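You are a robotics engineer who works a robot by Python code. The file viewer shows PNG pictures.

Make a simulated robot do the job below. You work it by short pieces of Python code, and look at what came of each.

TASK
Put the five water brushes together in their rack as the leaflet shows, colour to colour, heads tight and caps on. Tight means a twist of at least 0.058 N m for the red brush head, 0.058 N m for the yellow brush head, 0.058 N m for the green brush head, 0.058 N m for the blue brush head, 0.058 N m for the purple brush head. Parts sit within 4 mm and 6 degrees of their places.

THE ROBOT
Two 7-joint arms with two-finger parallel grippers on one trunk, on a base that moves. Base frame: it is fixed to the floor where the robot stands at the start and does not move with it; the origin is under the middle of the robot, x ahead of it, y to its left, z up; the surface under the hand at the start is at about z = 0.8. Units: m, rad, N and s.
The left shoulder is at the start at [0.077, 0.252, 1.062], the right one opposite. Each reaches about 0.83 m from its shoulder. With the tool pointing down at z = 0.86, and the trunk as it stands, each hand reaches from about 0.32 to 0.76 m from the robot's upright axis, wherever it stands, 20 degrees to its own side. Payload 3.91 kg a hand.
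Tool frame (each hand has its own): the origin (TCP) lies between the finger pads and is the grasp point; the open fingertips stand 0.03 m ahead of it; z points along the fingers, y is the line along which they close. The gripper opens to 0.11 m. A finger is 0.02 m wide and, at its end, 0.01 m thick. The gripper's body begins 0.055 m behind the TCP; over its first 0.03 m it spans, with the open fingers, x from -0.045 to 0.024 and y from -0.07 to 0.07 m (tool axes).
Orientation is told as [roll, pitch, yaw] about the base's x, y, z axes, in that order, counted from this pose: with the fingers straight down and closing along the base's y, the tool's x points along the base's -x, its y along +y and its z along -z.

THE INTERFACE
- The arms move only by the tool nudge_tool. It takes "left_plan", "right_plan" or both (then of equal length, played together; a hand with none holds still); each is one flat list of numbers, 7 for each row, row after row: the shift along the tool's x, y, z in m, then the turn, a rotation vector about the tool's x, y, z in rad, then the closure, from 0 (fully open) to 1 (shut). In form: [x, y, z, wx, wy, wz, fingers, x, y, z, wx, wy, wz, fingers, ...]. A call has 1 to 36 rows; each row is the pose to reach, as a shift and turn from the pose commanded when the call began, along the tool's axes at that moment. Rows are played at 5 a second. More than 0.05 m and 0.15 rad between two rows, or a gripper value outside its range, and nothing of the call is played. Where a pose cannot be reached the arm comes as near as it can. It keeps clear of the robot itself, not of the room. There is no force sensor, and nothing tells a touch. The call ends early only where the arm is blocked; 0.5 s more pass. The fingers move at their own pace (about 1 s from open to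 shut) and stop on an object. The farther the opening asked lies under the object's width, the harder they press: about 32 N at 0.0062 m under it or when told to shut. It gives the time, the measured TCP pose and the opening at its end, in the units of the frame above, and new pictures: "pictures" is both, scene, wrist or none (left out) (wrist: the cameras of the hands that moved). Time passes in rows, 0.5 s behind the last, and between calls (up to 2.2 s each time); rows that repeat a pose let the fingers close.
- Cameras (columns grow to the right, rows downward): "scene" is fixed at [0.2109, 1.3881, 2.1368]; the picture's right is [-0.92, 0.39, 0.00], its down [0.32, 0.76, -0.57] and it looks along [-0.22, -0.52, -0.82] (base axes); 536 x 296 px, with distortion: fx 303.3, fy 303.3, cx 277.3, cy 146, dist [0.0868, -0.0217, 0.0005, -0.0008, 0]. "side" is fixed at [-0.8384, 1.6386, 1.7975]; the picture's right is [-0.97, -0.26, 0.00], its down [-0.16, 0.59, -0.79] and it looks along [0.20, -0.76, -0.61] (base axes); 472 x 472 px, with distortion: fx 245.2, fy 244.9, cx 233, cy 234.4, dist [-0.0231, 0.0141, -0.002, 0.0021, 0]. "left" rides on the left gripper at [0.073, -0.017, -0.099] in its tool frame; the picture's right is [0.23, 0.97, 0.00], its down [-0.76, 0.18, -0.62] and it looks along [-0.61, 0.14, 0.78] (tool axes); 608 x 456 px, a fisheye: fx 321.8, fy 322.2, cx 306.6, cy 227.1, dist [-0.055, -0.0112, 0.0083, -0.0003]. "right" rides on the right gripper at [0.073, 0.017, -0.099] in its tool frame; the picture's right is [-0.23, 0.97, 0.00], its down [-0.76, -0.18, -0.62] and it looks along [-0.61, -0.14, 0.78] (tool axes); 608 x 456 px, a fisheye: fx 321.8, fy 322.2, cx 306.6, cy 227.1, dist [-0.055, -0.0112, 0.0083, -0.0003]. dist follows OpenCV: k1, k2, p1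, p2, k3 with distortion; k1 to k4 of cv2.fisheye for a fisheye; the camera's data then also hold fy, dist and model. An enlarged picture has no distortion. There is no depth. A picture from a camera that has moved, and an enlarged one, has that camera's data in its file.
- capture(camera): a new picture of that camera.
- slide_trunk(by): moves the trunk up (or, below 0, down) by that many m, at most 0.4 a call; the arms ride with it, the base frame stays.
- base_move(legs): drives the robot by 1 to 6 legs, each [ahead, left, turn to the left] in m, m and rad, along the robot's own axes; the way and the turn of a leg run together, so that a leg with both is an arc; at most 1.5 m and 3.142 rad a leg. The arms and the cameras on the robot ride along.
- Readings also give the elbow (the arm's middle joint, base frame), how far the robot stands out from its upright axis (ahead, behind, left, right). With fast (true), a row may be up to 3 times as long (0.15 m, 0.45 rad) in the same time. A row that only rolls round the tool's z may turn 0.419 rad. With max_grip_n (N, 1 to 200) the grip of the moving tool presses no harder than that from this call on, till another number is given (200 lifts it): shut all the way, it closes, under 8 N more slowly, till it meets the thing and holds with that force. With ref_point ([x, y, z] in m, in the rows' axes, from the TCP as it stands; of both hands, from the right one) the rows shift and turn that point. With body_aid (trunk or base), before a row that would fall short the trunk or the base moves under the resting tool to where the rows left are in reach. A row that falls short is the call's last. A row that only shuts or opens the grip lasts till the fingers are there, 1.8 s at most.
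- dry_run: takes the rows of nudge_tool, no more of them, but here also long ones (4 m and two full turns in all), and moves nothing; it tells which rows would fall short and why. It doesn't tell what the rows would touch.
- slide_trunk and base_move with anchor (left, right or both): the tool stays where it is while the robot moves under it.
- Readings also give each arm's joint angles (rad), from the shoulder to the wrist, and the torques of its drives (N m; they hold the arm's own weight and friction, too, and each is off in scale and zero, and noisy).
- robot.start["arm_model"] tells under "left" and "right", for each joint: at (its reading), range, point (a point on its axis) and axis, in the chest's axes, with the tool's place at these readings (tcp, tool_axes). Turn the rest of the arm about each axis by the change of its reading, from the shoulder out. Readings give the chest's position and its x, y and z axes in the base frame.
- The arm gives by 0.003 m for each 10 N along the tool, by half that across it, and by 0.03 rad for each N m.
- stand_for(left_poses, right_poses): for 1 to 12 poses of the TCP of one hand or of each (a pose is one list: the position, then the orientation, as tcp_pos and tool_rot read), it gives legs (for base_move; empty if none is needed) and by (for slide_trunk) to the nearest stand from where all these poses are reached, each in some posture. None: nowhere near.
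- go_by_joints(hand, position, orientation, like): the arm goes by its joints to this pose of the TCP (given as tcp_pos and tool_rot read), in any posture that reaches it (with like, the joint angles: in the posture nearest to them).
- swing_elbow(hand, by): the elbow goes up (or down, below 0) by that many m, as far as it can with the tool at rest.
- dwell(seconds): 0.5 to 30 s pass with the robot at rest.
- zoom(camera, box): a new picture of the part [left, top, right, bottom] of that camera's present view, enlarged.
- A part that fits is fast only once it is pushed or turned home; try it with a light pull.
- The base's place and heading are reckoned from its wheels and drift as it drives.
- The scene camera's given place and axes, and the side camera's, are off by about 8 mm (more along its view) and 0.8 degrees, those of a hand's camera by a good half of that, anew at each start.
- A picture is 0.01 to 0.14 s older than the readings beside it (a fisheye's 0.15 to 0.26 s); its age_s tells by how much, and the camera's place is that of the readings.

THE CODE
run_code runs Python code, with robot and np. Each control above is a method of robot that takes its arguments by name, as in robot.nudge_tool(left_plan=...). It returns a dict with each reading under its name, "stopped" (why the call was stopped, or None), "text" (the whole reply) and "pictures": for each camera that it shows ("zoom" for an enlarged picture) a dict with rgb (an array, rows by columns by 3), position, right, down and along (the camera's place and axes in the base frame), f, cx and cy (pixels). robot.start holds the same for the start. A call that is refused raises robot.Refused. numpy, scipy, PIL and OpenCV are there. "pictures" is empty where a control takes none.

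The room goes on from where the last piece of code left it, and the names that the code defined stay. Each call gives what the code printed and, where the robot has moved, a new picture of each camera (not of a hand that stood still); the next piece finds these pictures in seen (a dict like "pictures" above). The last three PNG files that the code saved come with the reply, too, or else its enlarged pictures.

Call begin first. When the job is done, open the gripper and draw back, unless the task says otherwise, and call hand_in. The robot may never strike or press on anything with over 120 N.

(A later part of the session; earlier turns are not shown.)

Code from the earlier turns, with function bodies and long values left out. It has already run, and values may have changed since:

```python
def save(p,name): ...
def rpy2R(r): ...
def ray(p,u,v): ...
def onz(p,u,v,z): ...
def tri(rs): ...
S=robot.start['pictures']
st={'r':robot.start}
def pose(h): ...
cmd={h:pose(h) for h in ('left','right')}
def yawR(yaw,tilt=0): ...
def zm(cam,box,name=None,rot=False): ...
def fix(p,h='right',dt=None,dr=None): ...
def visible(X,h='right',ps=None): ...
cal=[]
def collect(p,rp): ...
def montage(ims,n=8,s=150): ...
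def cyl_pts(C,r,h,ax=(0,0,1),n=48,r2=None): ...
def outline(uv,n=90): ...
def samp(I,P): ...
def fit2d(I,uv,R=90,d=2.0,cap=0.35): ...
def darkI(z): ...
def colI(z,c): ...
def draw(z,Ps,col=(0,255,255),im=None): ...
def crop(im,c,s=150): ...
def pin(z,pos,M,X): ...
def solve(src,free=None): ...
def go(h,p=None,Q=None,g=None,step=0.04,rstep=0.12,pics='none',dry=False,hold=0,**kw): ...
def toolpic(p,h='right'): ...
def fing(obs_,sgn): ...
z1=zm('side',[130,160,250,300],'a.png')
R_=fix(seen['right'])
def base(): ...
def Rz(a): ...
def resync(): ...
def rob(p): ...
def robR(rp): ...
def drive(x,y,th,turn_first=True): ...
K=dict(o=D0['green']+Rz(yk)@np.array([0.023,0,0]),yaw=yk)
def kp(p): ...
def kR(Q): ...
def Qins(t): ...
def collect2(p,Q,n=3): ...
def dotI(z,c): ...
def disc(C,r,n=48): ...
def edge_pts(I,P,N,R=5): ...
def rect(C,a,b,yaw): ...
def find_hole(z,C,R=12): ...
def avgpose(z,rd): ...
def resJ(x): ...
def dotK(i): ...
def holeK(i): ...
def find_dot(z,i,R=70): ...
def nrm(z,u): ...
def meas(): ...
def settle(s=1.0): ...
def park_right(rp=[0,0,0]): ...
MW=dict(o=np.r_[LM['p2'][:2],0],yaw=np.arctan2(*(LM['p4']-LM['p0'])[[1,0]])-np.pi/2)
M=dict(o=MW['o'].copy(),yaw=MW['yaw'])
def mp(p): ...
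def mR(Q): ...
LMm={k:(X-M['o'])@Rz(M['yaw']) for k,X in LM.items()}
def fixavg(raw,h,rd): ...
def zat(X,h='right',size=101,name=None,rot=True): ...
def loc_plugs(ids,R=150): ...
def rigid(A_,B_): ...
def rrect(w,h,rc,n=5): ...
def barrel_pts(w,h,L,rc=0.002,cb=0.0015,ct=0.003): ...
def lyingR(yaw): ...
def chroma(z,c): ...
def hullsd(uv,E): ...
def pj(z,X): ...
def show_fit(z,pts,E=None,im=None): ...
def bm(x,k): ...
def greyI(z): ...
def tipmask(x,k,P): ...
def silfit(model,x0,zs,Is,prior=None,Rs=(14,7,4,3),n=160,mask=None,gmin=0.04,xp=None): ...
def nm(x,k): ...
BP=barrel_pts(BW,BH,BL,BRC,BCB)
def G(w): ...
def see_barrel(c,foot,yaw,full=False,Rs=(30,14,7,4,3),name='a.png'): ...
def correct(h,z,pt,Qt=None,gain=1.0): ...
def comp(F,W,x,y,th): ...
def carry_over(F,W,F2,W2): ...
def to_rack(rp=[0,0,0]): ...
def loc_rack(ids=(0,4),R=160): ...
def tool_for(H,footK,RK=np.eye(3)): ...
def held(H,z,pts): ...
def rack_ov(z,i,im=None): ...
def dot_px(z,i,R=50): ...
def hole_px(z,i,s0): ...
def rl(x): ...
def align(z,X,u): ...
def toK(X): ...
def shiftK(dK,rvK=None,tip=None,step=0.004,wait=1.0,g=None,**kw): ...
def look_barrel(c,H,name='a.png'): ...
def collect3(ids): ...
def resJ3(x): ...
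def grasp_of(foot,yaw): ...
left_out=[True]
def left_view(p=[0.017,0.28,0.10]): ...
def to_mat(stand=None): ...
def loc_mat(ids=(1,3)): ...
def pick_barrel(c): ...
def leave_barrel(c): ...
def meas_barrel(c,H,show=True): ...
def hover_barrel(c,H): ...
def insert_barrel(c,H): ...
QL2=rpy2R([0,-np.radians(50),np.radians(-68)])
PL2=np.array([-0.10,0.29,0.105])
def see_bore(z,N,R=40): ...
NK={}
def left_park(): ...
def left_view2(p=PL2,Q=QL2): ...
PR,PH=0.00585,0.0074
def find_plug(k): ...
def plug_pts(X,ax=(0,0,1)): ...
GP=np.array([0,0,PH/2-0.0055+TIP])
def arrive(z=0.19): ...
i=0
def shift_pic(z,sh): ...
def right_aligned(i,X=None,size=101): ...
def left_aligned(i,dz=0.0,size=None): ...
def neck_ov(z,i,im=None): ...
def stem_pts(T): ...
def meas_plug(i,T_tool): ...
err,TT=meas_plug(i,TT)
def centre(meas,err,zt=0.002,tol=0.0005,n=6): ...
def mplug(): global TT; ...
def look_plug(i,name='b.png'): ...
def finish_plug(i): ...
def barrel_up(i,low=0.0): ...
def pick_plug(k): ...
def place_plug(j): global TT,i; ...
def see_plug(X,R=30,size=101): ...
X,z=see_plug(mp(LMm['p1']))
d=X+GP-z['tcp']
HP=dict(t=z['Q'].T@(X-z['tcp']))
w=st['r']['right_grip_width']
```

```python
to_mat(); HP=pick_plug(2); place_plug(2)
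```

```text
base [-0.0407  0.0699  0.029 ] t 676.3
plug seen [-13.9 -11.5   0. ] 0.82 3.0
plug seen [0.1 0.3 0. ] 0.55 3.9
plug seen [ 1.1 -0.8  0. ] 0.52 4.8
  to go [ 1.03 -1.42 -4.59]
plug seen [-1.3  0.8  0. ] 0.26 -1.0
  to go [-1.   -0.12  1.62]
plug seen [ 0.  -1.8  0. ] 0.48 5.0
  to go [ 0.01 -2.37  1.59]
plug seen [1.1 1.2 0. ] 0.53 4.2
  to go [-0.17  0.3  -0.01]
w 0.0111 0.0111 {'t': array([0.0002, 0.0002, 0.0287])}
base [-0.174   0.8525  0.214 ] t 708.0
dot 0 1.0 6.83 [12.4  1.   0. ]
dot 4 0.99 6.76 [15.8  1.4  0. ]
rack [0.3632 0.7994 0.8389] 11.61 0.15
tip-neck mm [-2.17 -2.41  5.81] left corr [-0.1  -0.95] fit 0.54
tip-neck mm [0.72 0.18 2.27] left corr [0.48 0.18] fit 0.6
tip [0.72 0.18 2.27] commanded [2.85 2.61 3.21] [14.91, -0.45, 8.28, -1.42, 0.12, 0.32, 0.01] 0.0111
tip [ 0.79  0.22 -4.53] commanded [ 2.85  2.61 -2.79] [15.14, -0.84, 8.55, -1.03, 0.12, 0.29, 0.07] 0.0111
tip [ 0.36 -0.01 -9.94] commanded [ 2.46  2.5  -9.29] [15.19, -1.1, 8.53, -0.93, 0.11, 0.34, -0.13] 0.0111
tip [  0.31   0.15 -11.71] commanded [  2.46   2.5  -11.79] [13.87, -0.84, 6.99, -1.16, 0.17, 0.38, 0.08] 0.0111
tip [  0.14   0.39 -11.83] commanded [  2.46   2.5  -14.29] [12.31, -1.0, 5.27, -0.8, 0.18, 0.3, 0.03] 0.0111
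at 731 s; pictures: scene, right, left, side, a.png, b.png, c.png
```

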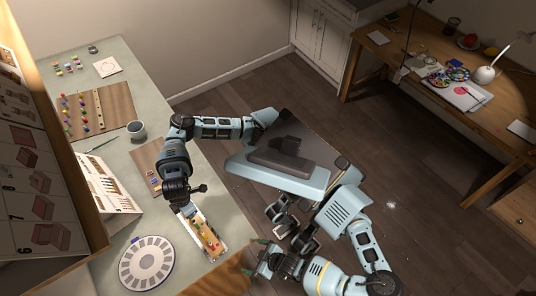

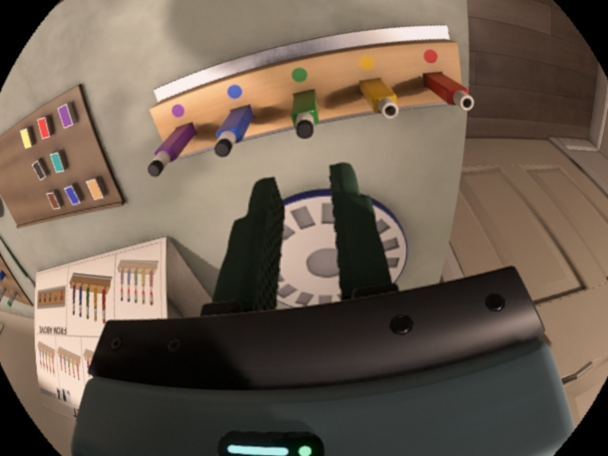

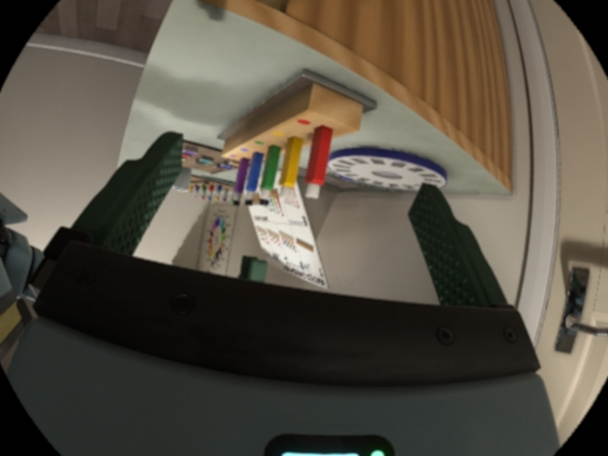

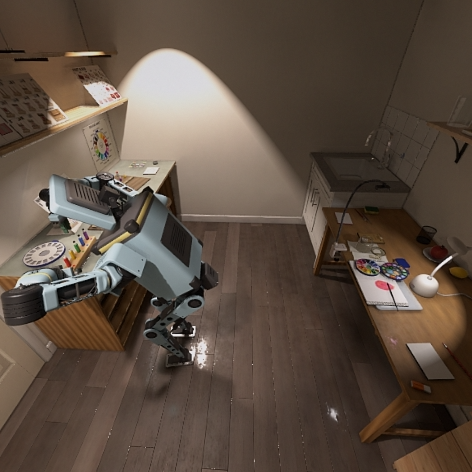

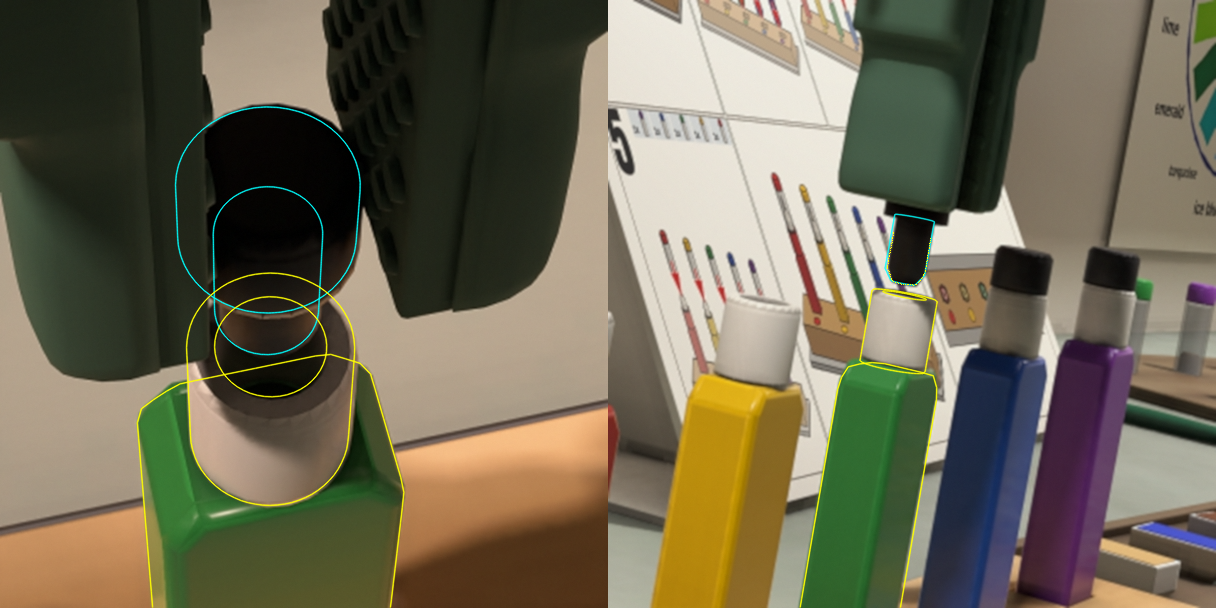

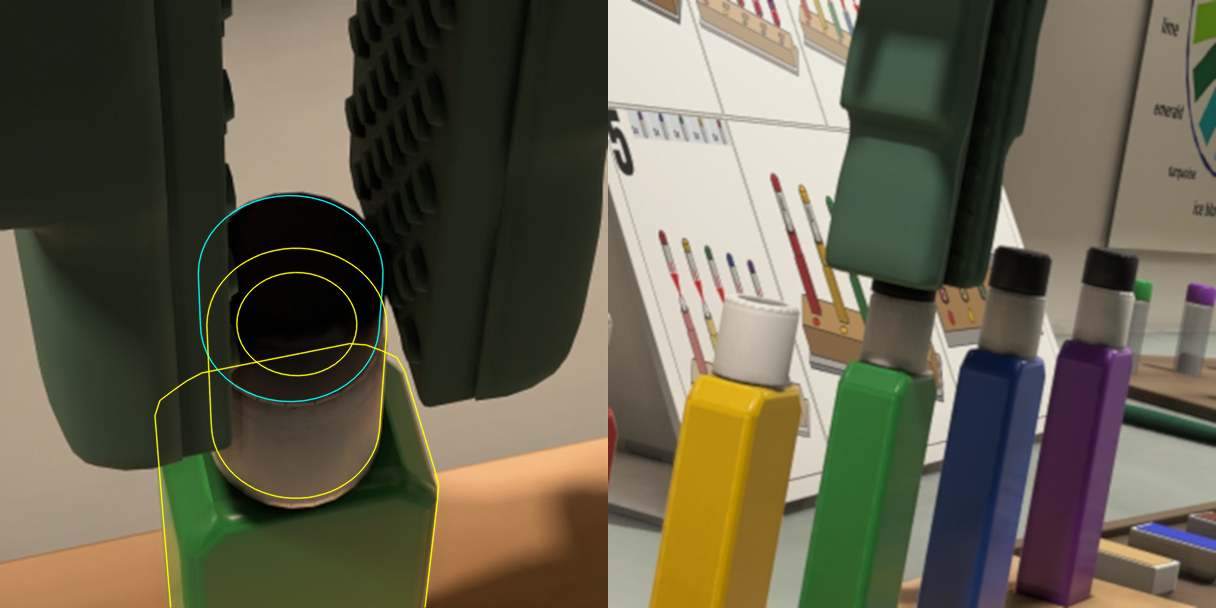

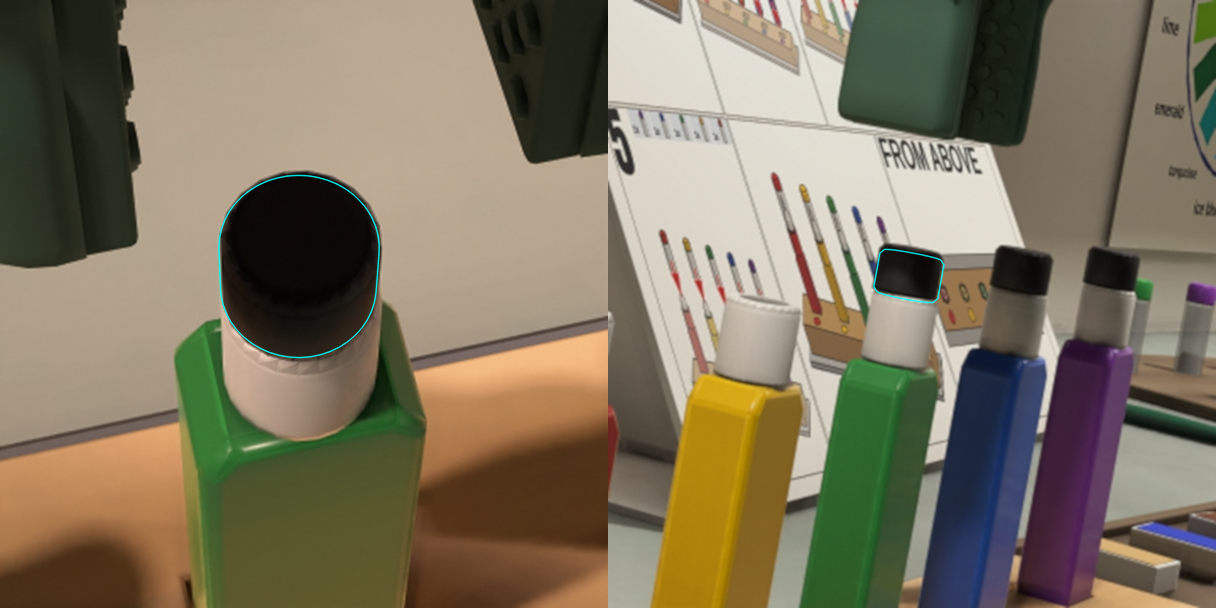

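```python
SA=(-0.01,0.12,0.13); SB=(-0.195-0.015,0.836+0.05,0.305)
to_mat(); HP=pick_plug(3); place_plug(3)
```

```text
base [-0.0607  0.1285  0.022 ] t 744.4
plug seen [-14.8  -2.1   0. ] 0.8 4.0
plug seen [0.8 0.7 0. ] 0.55 3.9
plug seen [-0.9 -1.3  0. ] 0.52 4.2
  to go [-0.6  -1.04 -1.62]
plug seen [0.3 0.7 0. ] 0.52 4.8
  to go [ 0.66  0.96 -1.24]
plug seen [-0.9 -1.1  0. ] 0.31 2.1
  to go [-0.35 -0.27 -0.65]
w 0.011 0.011 {'t': array([ 0.0003, -0.0003,  0.0294])}
base [-0.175   0.9255  0.186 ] t 774.1
dot 0 1.0 6.86 [14.9  3.2  0. ]
dot 4 1.0 6.8 [16.2  4.4  0. ]
rack [0.364  0.801  0.8389] 11.24 0.43
OFF 0.0646869658353426 0.5907344714837355 t: 778.3
left_tcp_pos: [0.1334, 1.1911, 1.0516]
left_tool_rot: [-0.169, -0.543, -0.403]
left_grip_width: 0.1102
left_joint angles: [0.244, 1.944, 0.824, 2.506, 2.025, -1.004, 0.543]
left_joint torques ...  about the tool's z of: [3.491, -3.142]
trunk travel left (down, up): [-0.336, 0.178]
robot x, y, heading: [-0.1751, 0.9256, 0.186]
stands out: [0.52, 0.31, 0.625, 0.545]
chest position: [-0.1167, 0.933, 1.0811]
chest axes: [[0.8351, 0.1613, -0.526], [-0.1897, 0.9819, 0.0], [0.5164, 0.0998, 0.8505]]
OFF 0.16951166908373042 0.5537787668720048 t: 779.0
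left_tcp_pos: [0.1398, 1.1826, 1.0453]
left_tool_rot: [-0.173, -0.561, -0.434]
left_grip_width: 0.1102
left_joint angles: [0.208, 1.97, 0.822, 2.505, 2.007, -0.948, 0.518]
left_joint torques: ... t the tool's z of: [3.491, -3.316]
trunk travel left (down, up): [-0.336, 0.178]
robot x, y, heading: [-0.1751, 0.9256, 0.186]
stands out: [0.519, 0.31, 0.621, 0.545]
chest position: [-0.117, 0.933, 1.0812]
chest axes: [[0.8352, 0.1613, -0.5258], [-0.1897, 0.9818, -0.0001], [0.5162, 0.0998, 0.8506]]
tip-neck mm [-0.97 -0.13 10.43] left corr [0.07 2.65] fit 0.55
tip-neck mm [ 1.14 -1.13  2.26] left corr [0.74 0.38] fit 0.48
tip-neck mm [0.19 0.32 1.07] left corr [-0.88 -1.09] fit 0.42
tip [0.19 0.32 1.07] commanded [0.4  1.27 0.47] [14.61, -0.46, 7.71, -1.35, 0.07, 0.33, -0.01] 0.011
tip [ 1.03  1.01 -5.36] commanded [ 0.4   1.27 -5.53] [14.93, -0.48, 8.63, -0.64, 0.11, 0.28, -0.08] 0.011
tip [ 0.13  0.69 -9.93] commanded [ -0.12   0.76 -12.03] [12.19, -0.44, 6.52, -0.74, 0.12, 0.16, 0.03] 0.011
tip [-0.14  0.76 -9.81] commanded [ -0.12   0.76 -14.53] [10.58, -0.33, 4.44, -0.4, 0.15, 0.28, -0.01] 0.011
at 796 s; pictures: scene, right, left, side, a.png, b.png, c.png
```

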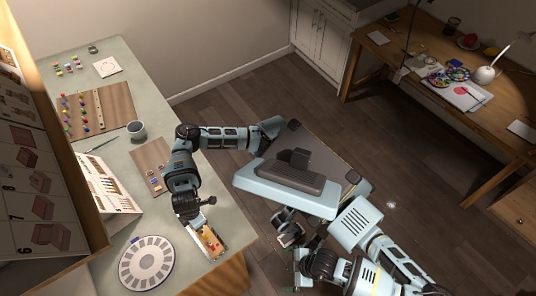

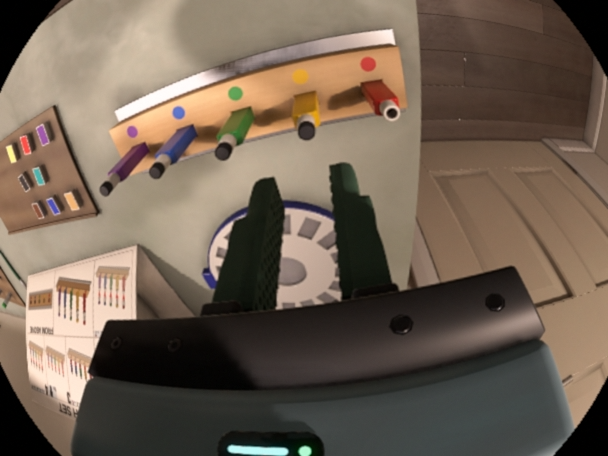

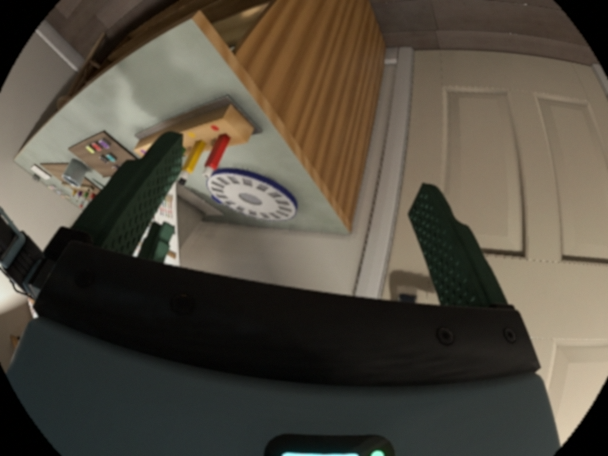

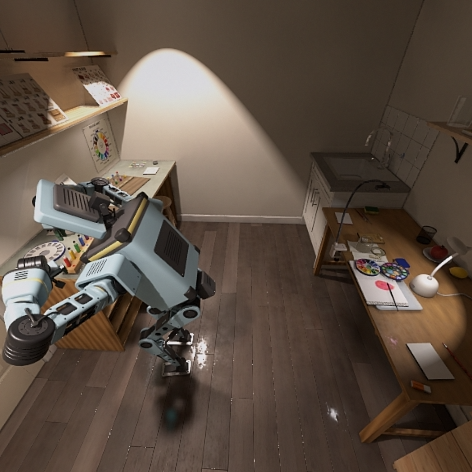

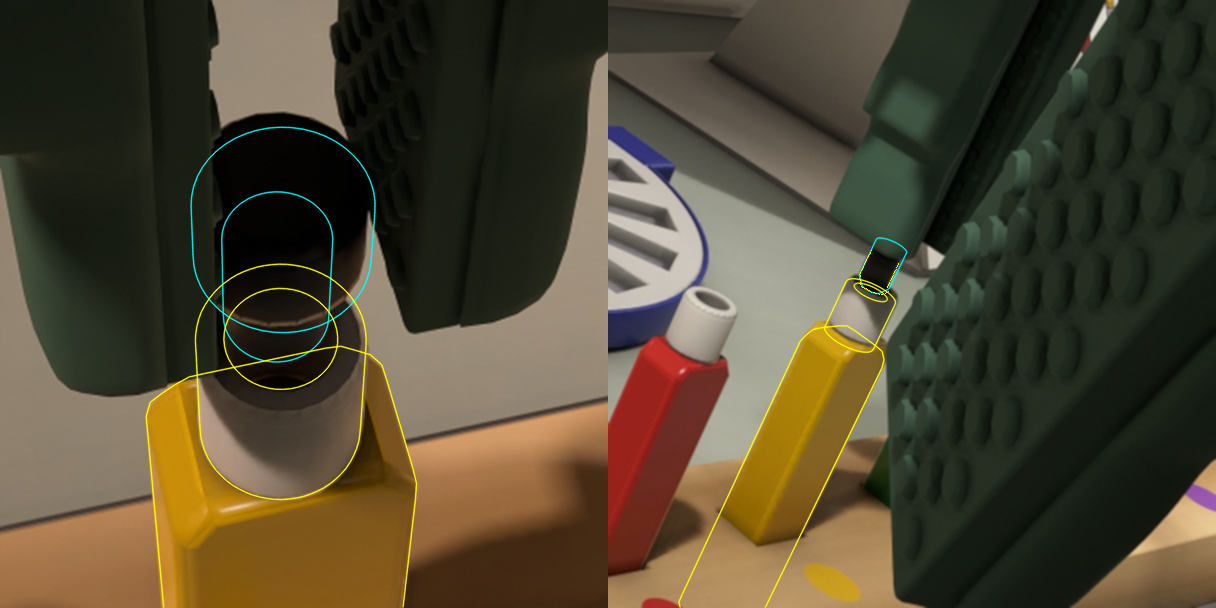

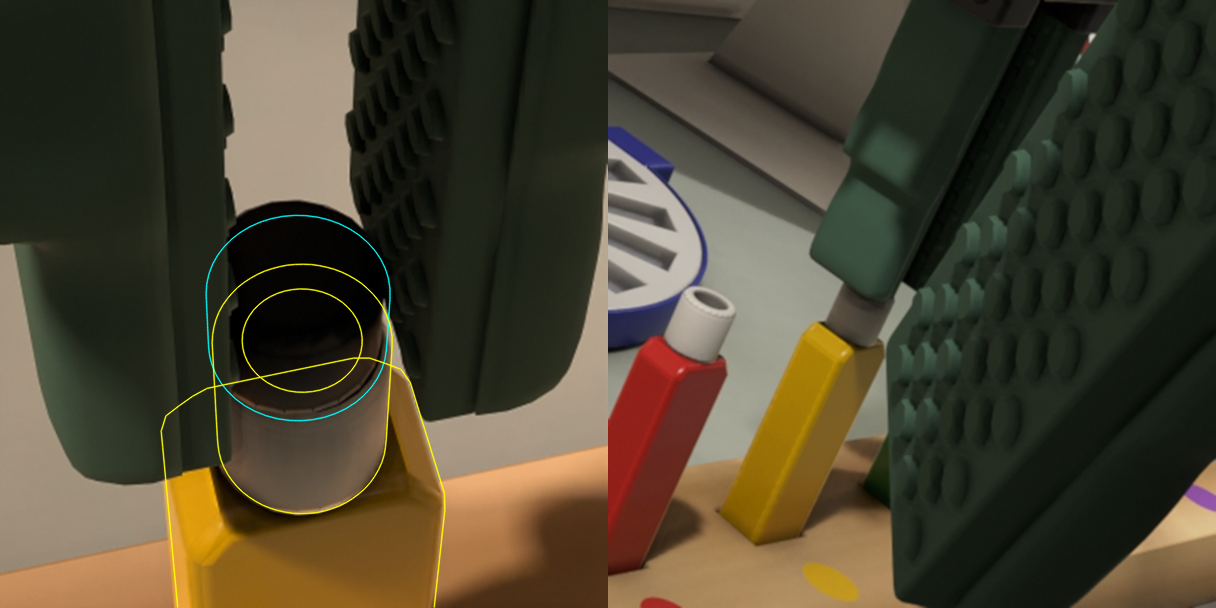

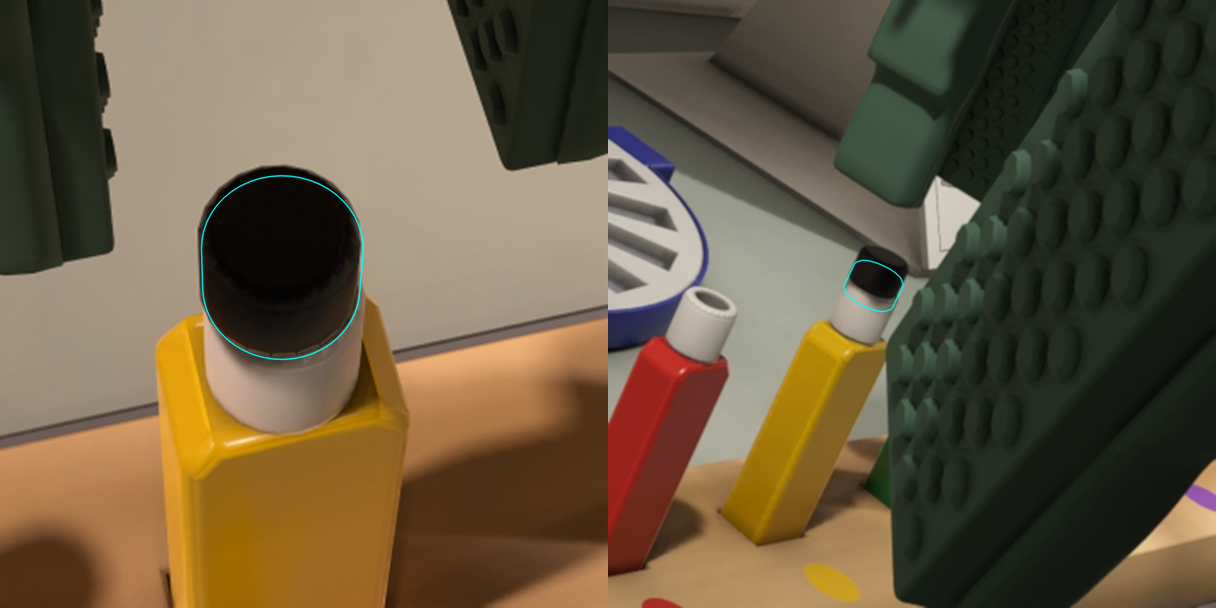

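```python
go('left',rob([0.33,0.30,1.10]),robR([0,0,0.17])); left_out[0]=False; print(st['r']['left_joint angles'])
SB=(-0.215,0.82,0.305)
def left_view2(p=PL2,Q=QL2):
    go('left',kp(p+[-0.01,0.06,0.08]),kR(Q)); left_out[0]=True; go('left',kp(p),kR(Q))
    assert np.linalg.norm(pose('left')[0]-kp(p))<0.012
def left_park():
    if left_out[0]:
        go('left',kp(PL2+[-0.01,0.06,0.08]),kR(QL2)); go('left',rob([0.33,0.30,1.10]),robR([0,0,0.17])); left_out[0]=False
to_mat(); HP=pick_plug(4); place_plug(4)
```

```text
[0.463, 2.133, 0.665, 2.215, 2.332, -1.604, 1.052]
base [-0.0476  0.121   0.008 ] t 807.4
plug seen [-8.9 -2.2  0. ] 0.84 1.8
plug seen [-0.8  0.8  0. ] 0.59 4.4
plug seen [-0.3 -2.1  0. ] 0.56 4.0
  to go [-1.2  -1.72 -4.38]
plug seen [0.5 1.7 0. ] 0.54 4.2
  to go [0.84 1.47 0.68]
plug seen [-0.2 -0.3  0. ] 0.55 4.8
  to go [0.3  0.66 0.76]
w 0.011 0.011 {'t': array([-0.0002,  0.0007,  0.0279])}
base [-0.2054  0.8791  0.207 ] t 836.5
dot 0 1.0 6.86 [11.5  3.1  0. ]
dot 4 1.0 6.79 [12.6  4.   0. ]
rack [0.3671 0.8022 0.8389] 10.94 0.33
tip-neck mm [ 0.04 -2.2   8.35] left corr [-0.39 -0.92] fit 0.49
tip-neck mm [ 1.18 -0.83  0.51] left corr [ 0.54 -1.21] fit 1.46
tip-neck mm [-0.37  0.51  2.53] left corr [0.09 0.95] fit 0.44
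tip [-0.37  0.51  2.53] commanded [0.13 3.12 2.07] [15.69, -0.18, 8.46, -1.42, 0.15, 0.31, -0.01] 0.0105
tip [ 0.51 -0.04 -3.75] commanded [ 0.13  3.12 -3.93] [17.09, 0.72, 7.88, -1.23, 0.03, 0.31, 0.04] 0.0105
tip [ 0.22  0.39 -9.69] commanded [ -0.13   3.14 -10.43] [16.42, -0.18, 8.43, -0.15, 0.14, 0.29, 0.0] 0.0105
tip [  0.32   0.59 -11.8 ] commanded [ -0.13   3.14 -12.93] [14.84, -0.32, 6.64, -0.76, 0.16, 0.23, -0.05] 0.0105
tip [ -0.4    0.39 -11.84] commanded [ -0.13   3.14 -15.43] [13.59, -0.03, 6.11, -0.94, 0.11, 0.27, 0.05] 0.0105
at 862 s; pictures: scene, right, left, side, a.png, b.png, c.png
```

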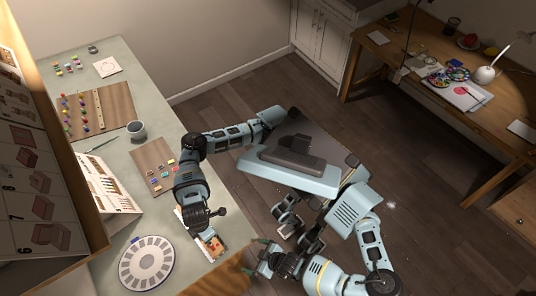

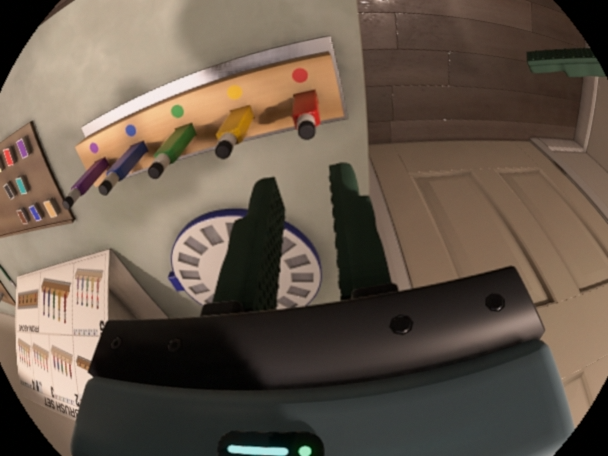

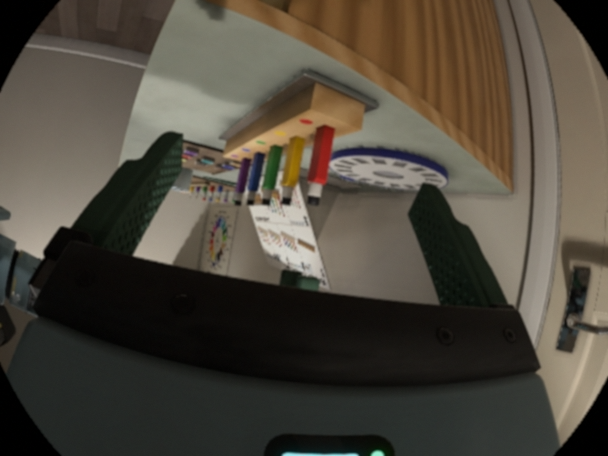

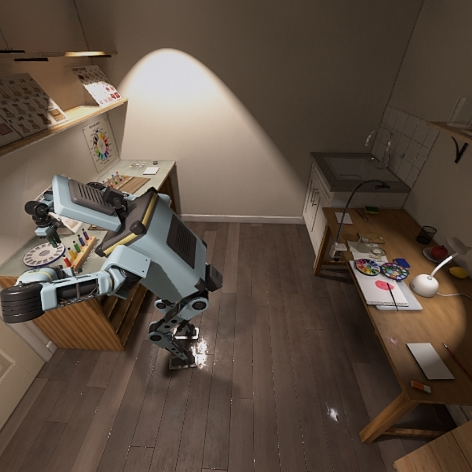

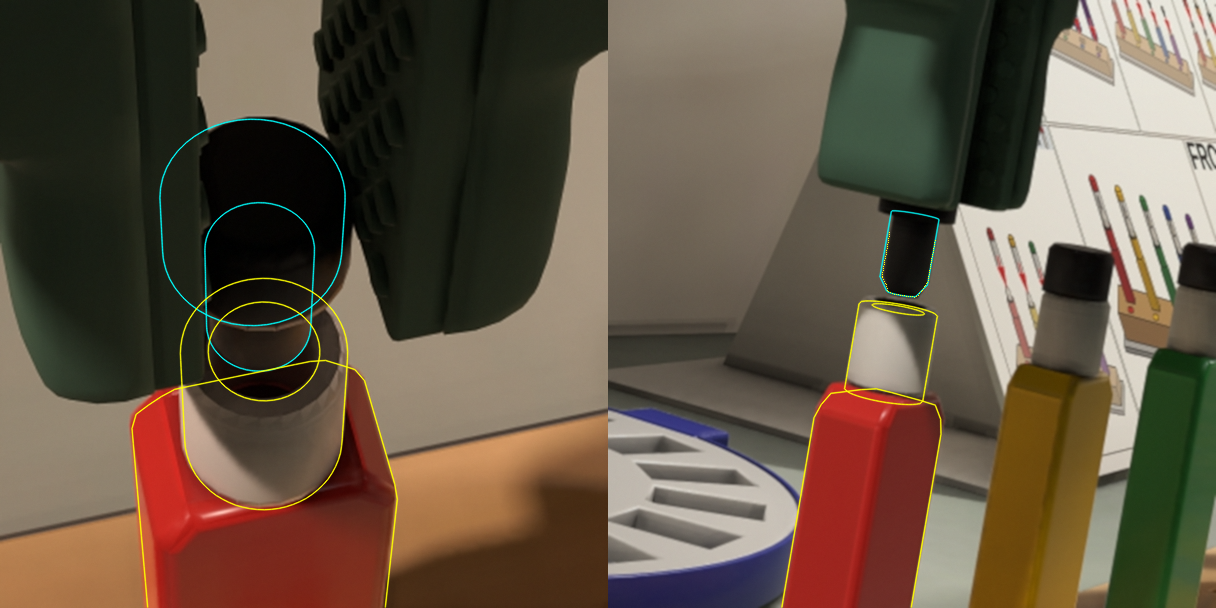

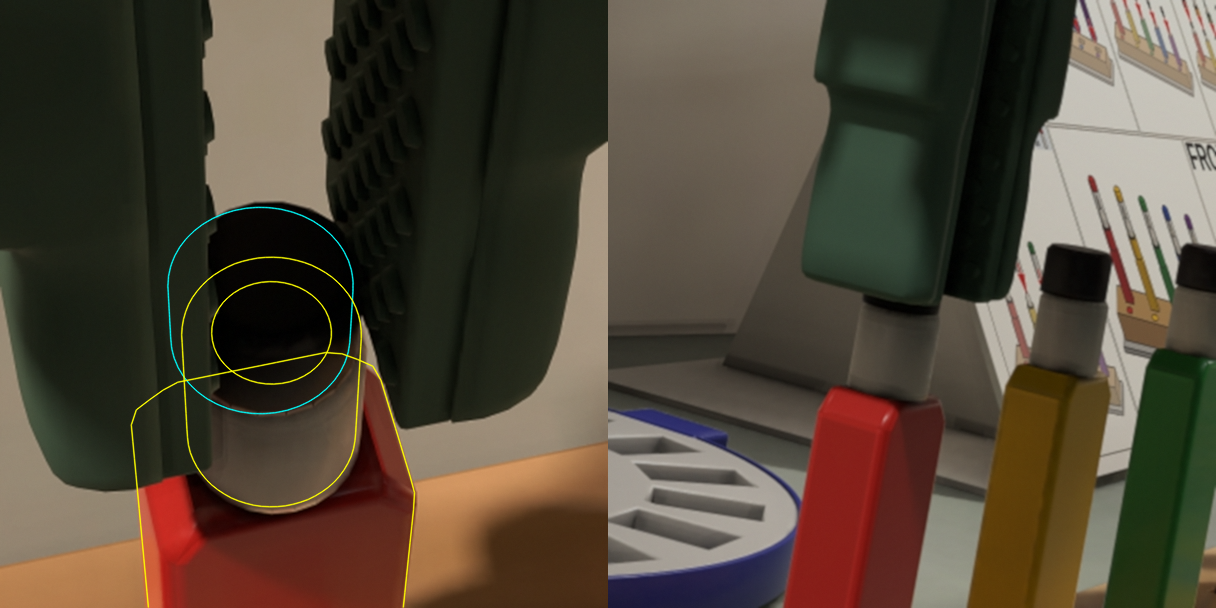

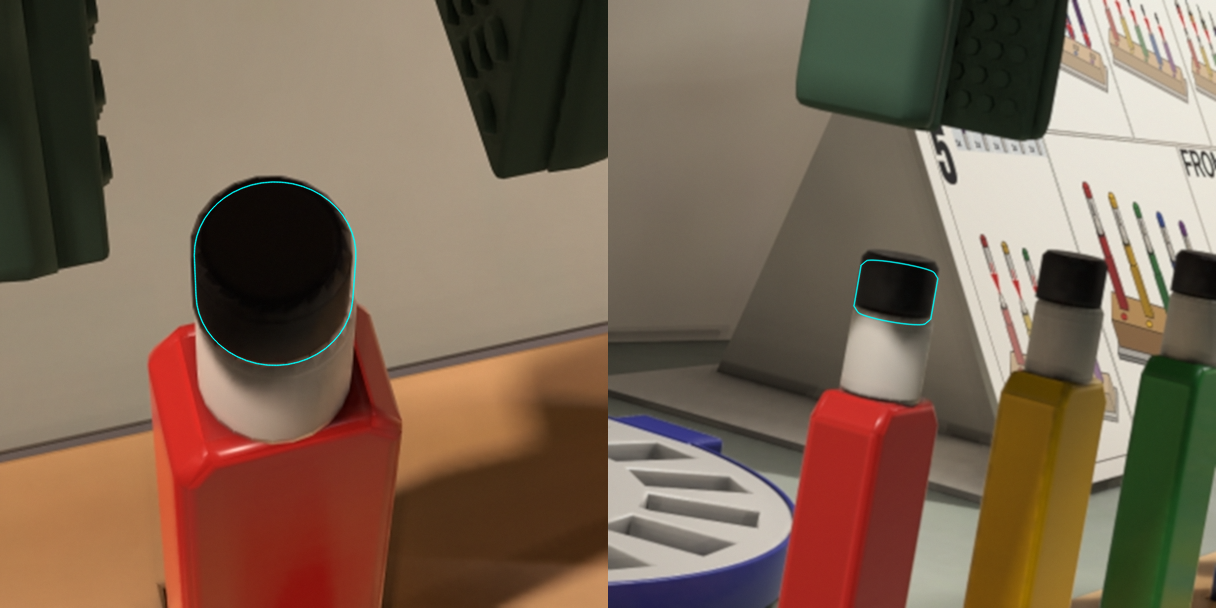

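```python
def Tt(X): a=np.radians(11.5); return np.round([X[0]*np.cos(a)+X[1]*np.sin(a),-X[0]*np.sin(a)+X[1]*np.cos(a),X[2]],3)
print('table back right corner',Tt(onz(R_,35,193,0.8)),'back edge',Tt(onz(R_,100,300,0.8)))
z=fix(cal[4]['z']['purple']); print('back edge',Tt(onz(z,300,408,0.8)))
Sc=S['scene']; Sd=S['side']
# shelf: front edge as a line parallel to the table, from two cameras
o1,d1=ray(Sc,111,246); o2,d2=ray(Sd,60,127)
a,b=Tt(o1),Tt(o1+d1)-Tt(o1); c_,d_=Tt(o2),Tt(o2+d2)-Tt(o2)
t=np.linalg.solve(np.array([[b[0],-d_[0]],[b[2],-d_[2]]]),(c_-a)[[0,2]]); print('shelf edge',a+b*t[0])
print('head front',tri([ray(Sc,108,8),ray(Sd,128,127)]))
print('drawer things',[Tt(onz(z1,u,v,0.74)) for u,v in [(45,262),(66,212)]], Tt(onz(z1,130,205,0.55)))
```

```text
table back right corner [ 0.309 -0.828  0.8  ] back edge [ 0.605 -0.928  0.8  ]
back edge [ 0.935 -0.225  0.8  ]
shelf edge [0.6779 0.9144 1.4004]
head front (array([ 0.3951, -0.025 ,  1.3444]), [0.0268, 0.0268])
drawer things [array([0.276, 0.488, 0.74 ]), array([0.297, 0.31 , 0.74 ])] [0.281 0.005 0.55 ]
at 862 s; pictures: none, as the robot has not moved
```

```python
print('top corner',Tt(onz(Sd,98,281,0.8)),'foot',Tt(onz(Sd,124,351,0.0)),Tt(onz(Sc,251,289,0.0)),Tt(onz(Sc,259,237,0.8)))
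kz=zm('side',[140,290,220,370],'a.png'); ks=zm('scene',[255,170,345,260],'b.png')
print(base(),st['r']['chest position'])
```

```text
top corner [0.281 0.938 0.8  ] foot [0.371 0.924 0.   ] [0.414 0.923 0.   ] [0.304 0.916 0.8  ]
[-0.2054  0.879   0.207 ] [-0.1454, 0.8889, 1.0816]
at 862 s; pictures: a.png, b.png
```

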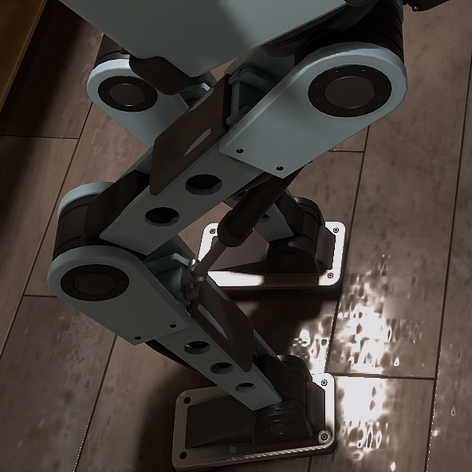

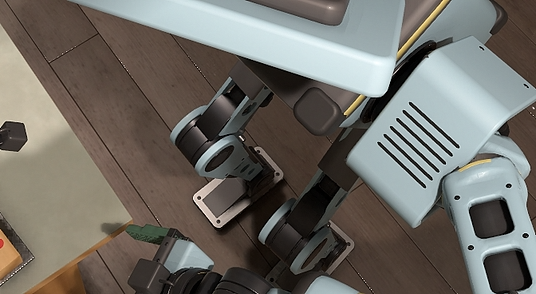

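```python
HEAD={'yellow':-0.135,'purple':-0.0675,'green':0.0,'red':0.0675,'blue':0.135}
CAPY={'red':-0.135,'blue':-0.0675,'yellow':0.0,'purple':0.0675,'green':0.135}
def stand_at(xM,yM,reach,h=0.30):
    T=MW['o']+Rz(MW['yaw'])@np.array([xM,yM,0]); sh=T-reach*np.array([0.98,0.2,0]); p=sh-Rz(h)@np.array([0.077,-0.252,0])
    if p[1]<-0.05: p+=np.array([-0.2,0.98,0])*(-0.05-p[1])
    print('stand',Tt(p)); return (p[0],p[1],h)
def see_captop(c,R=170,size=130):
    X0=mp([0.1484,CAPY[c],0.8558]); z=zat(X0,size=size); s,scl,sc,P=fit2d(colI(z,c),pj(z,cyl_pts(X0,0.0080,0.0112)),R=R)
    X=onz(z,*(pj(z,X0)[0]+s),X0[2]); print('cap',c,((X-X0)*1000).round(1),round(sc,2),round(scl,1)); assert sc>0.55 and abs(scl)<10
    return X
def loc_mat2(cs,y=0.0):
    go('right',mp([0.0,y,1.0]),mR(rpy2R([0,-0.35,0])),g=0.0); settle()
    A_=[[0.1484,CAPY[c],0] for c in cs]; B_=[see_captop(c) for c in cs]
    o,yaw,e=rigid(A_,B_); assert e<0.002; print('mat shift',((o-M['o'][:2])*1000).round(1),round(np.degrees(yaw-M['yaw']),2)); M['o'][:2]=o; M['yaw']=yaw
to_mat(stand_at(0.075,-0.0675,0.575)); print(st['r']['text'])
loc_mat2(('red','yellow'),-0.0675)
hv=[]
for p,rp in [([0.075,-0.0675,0.93],[0,0,0]),([-0.02,-0.0675,0.90],[0,-0.7,0]),([0.075,-0.0675,0.93],[0,0,-1.5])]:
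    go('right',mp(p),mR(rpy2R(rp)));settle()
    hv.append(zat(mp([0.075,-0.0675,0.835]),size=120))
go('right',mp([0.075,-0.0675,0.94]),mR(rpy2R([0,0,0])))
save(np.hstack([z['rgb'][::-1,::-1] for z in hv]),'a.png')
```

```text
stand [ 0.021 -0.053  0.   ]
base [-0.0406 -0.0251  0.143 ] t 876.2
t: 876.2
left_tcp_pos: [0.2397, 0.3177, 1.0997]
left_tool_rot: [0.004, 0.0, 0.313]
left_grip_width: 0.1102
left_joint angles: [0.473, 2.131, 0.651, 2.227, 2.335, -1.604, 1.047]
left_joint torques: [6.46, 8.45, 4.95, -4.9, 0.05, -0.02, 0.08]
left_elbow: [-0.0016, 0.5086, 1.2581]
right_tcp_pos: [0.3821, -0.1677, 1.0605]
right_tool_rot: [-0.003, 0.001, 0.148]
right_grip_width: 0.0237
right_joint angles: [2.491, 0.838, -1.396, 2.094, -1.122, 1.824, -1.808]
right_joint torques: [11.03, -1.84, 6.87, -2.97, 0.18, 0.29, -0.07]
right_elbow: [0.33, -0.4584, 1.1631]
trunk travel left (down, up): [-0.333, 0.181]
robot x, y, heading: [-0.0406, -0.0251, 0.143]
stands out: [0.442, 0.31, 0.603, 0.548]
chest position: [0.0192, -0.0184, 1.0798]
chest axes: [[0.841, 0.1236, -0.5266], [-0.1453, 0.9894, 0.0003], [0.5211, 0.0763, 0.8501]]
cap red [ -7.3 -12.    0. ] 0.92 -3.0
cap yellow [ -5.8 -12.6   0. ] 0.91 -2.6
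mat shift [ -5.7 -10.8] -0.63
at 891 s; pictures: scene, right, left, side, a.png
```

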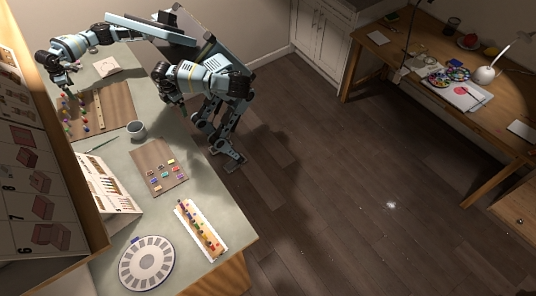

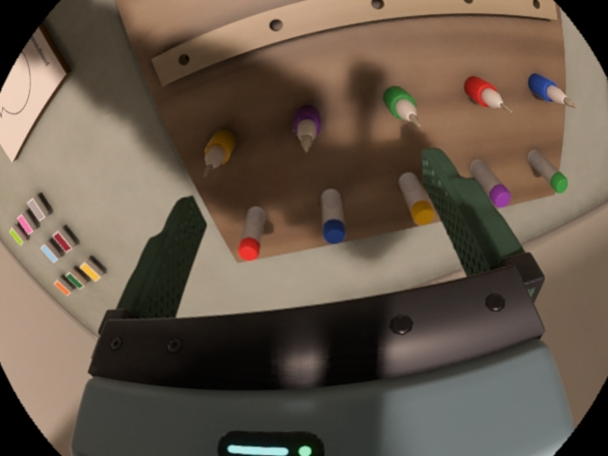

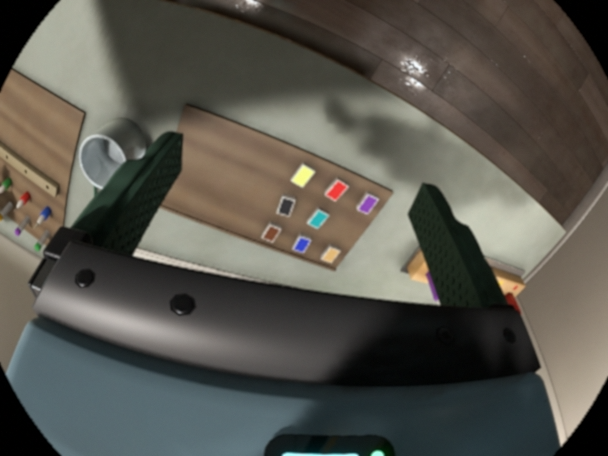

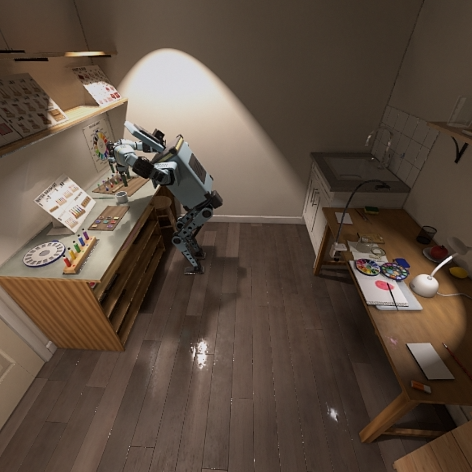

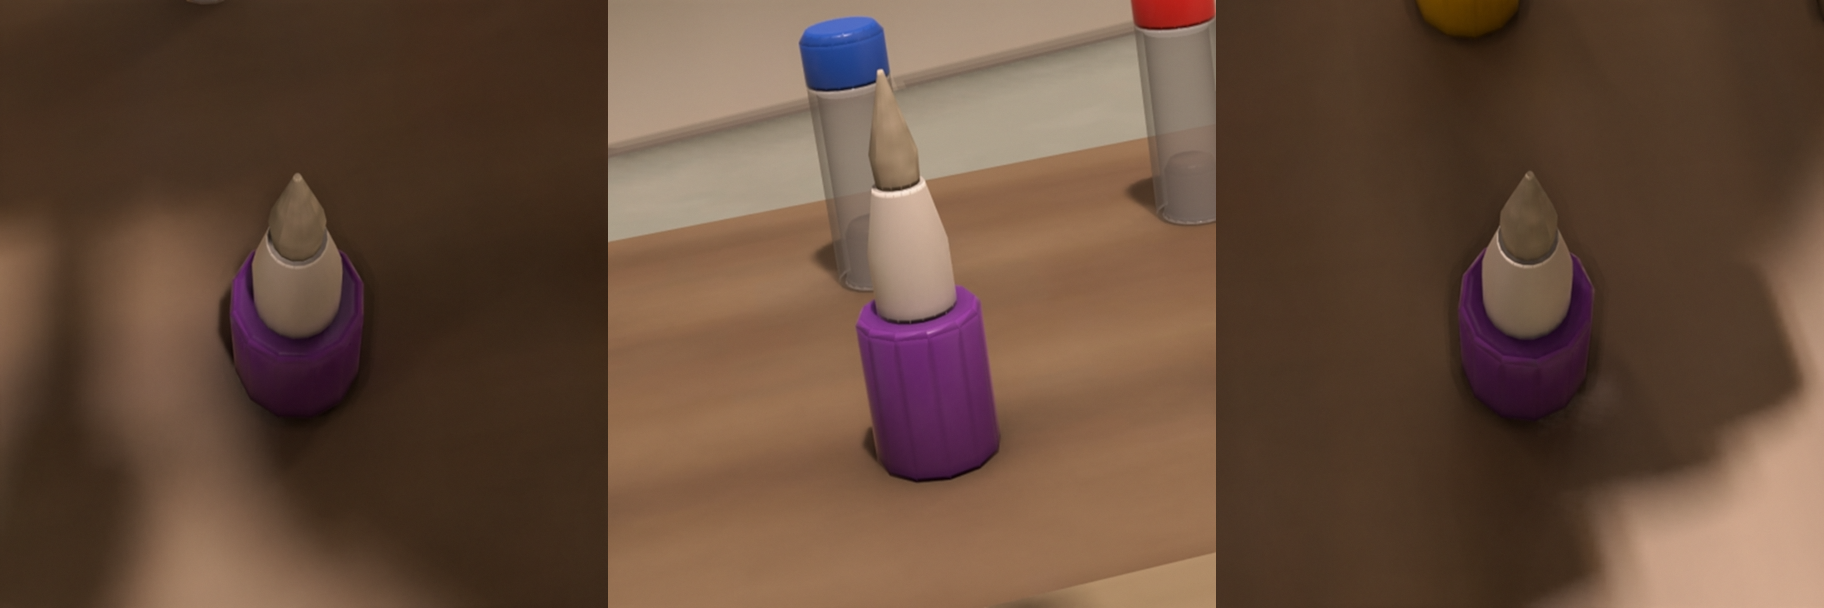

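```python
def collar(B,r,h,ph=None,ax=(0,0,1)):
    """B: centre of the lower rim"""
    ax=np.array(ax,float)
    if ph is None: return np.vstack([cyl_pts(B+ax*h/2,r,h-0.001,ax),cyl_pts(B+ax*h/2,r-0.0005,h,ax)])
    a=np.arange(12)*np.pi/6+ph; ring=np.stack([np.cos(a),np.sin(a),0*a],1)
    return np.vstack([B+ring*rr+[0,0,zz] for rr,zz in [(r-0.0005,0),(r,0.0005),(r,h-0.0005),(r-0.0005,h)]])
best=None
for ph in (0,0.13,0.26,0.39):
    mod=lambda x,k: collar(x[:3]+x[6+3*k:9+3*k],x[3],x[4],x[5]*20)
    x,e,Es=silfit(mod,np.r_[mp([0.075,-0.0675,0.809]),0.0095,0.024,ph/20,np.zeros(9)],hv,[chroma(z,'purple') for z in hv],prior=[1]*6+[0.00015]*9,Rs=(20,10,5,3),gmin=0.08)
    print(round(e,3),(x[:3]-M['o'])@Rz(M['yaw']),x[3:5]*1000,np.degrees(x[5]*20)%30)
    if best is None or e<best[0]: best=(e,x,Es)
e,xh,Es=best
save(np.hstack([show_fit(z,mod(xh,k),Es[k])[::-1,::-1] for k,z in enumerate(hv)]),'a.png')
for name,uv in dict(tip=[(297,175),(881-608,70),(1529-1216,173)]).items():
    X,e=tri([ray(z,607-u,607-v) for z,(u,v) in zip(hv,uv)]); print(name,(X-xh[:3])*1000,e)
z=hv[1]; V=(xh[:3],np.array([0,0,1.]))
for name,(u,v) in dict(cone_top=(897,183),cone_base=(916,310),cone_kink=(909,248)).items(): print(name,(tri([V,ray(z,607-(u-608),607-v)])[0]-xh[:3])*1000)
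```

```text
0.367 [ 0.0745 -0.067   0.8074] [ 9.6296 23.8693] 25.30716161074824
0.361 [ 0.0745 -0.067   0.8074] [ 9.6296 23.8683] 25.307409806587835
0.361 [ 0.0745 -0.067   0.8074] [ 9.6296 23.8692] 25.309079381738535
0.367 [ 0.0745 -0.067   0.8074] [ 9.6296 23.8692] 25.306800712818443
tip [ 0.0252 -0.1027 61.7965] [0.0009, 0.0005, 0.0005]
cone_top [-0.0257 -0.1352 44.0072]
cone_base [-0.0101 -0.0534 23.444 ]
cone_kink [-0.0499 -0.2604 33.5171]
at 891 s; pictures: a.png
```

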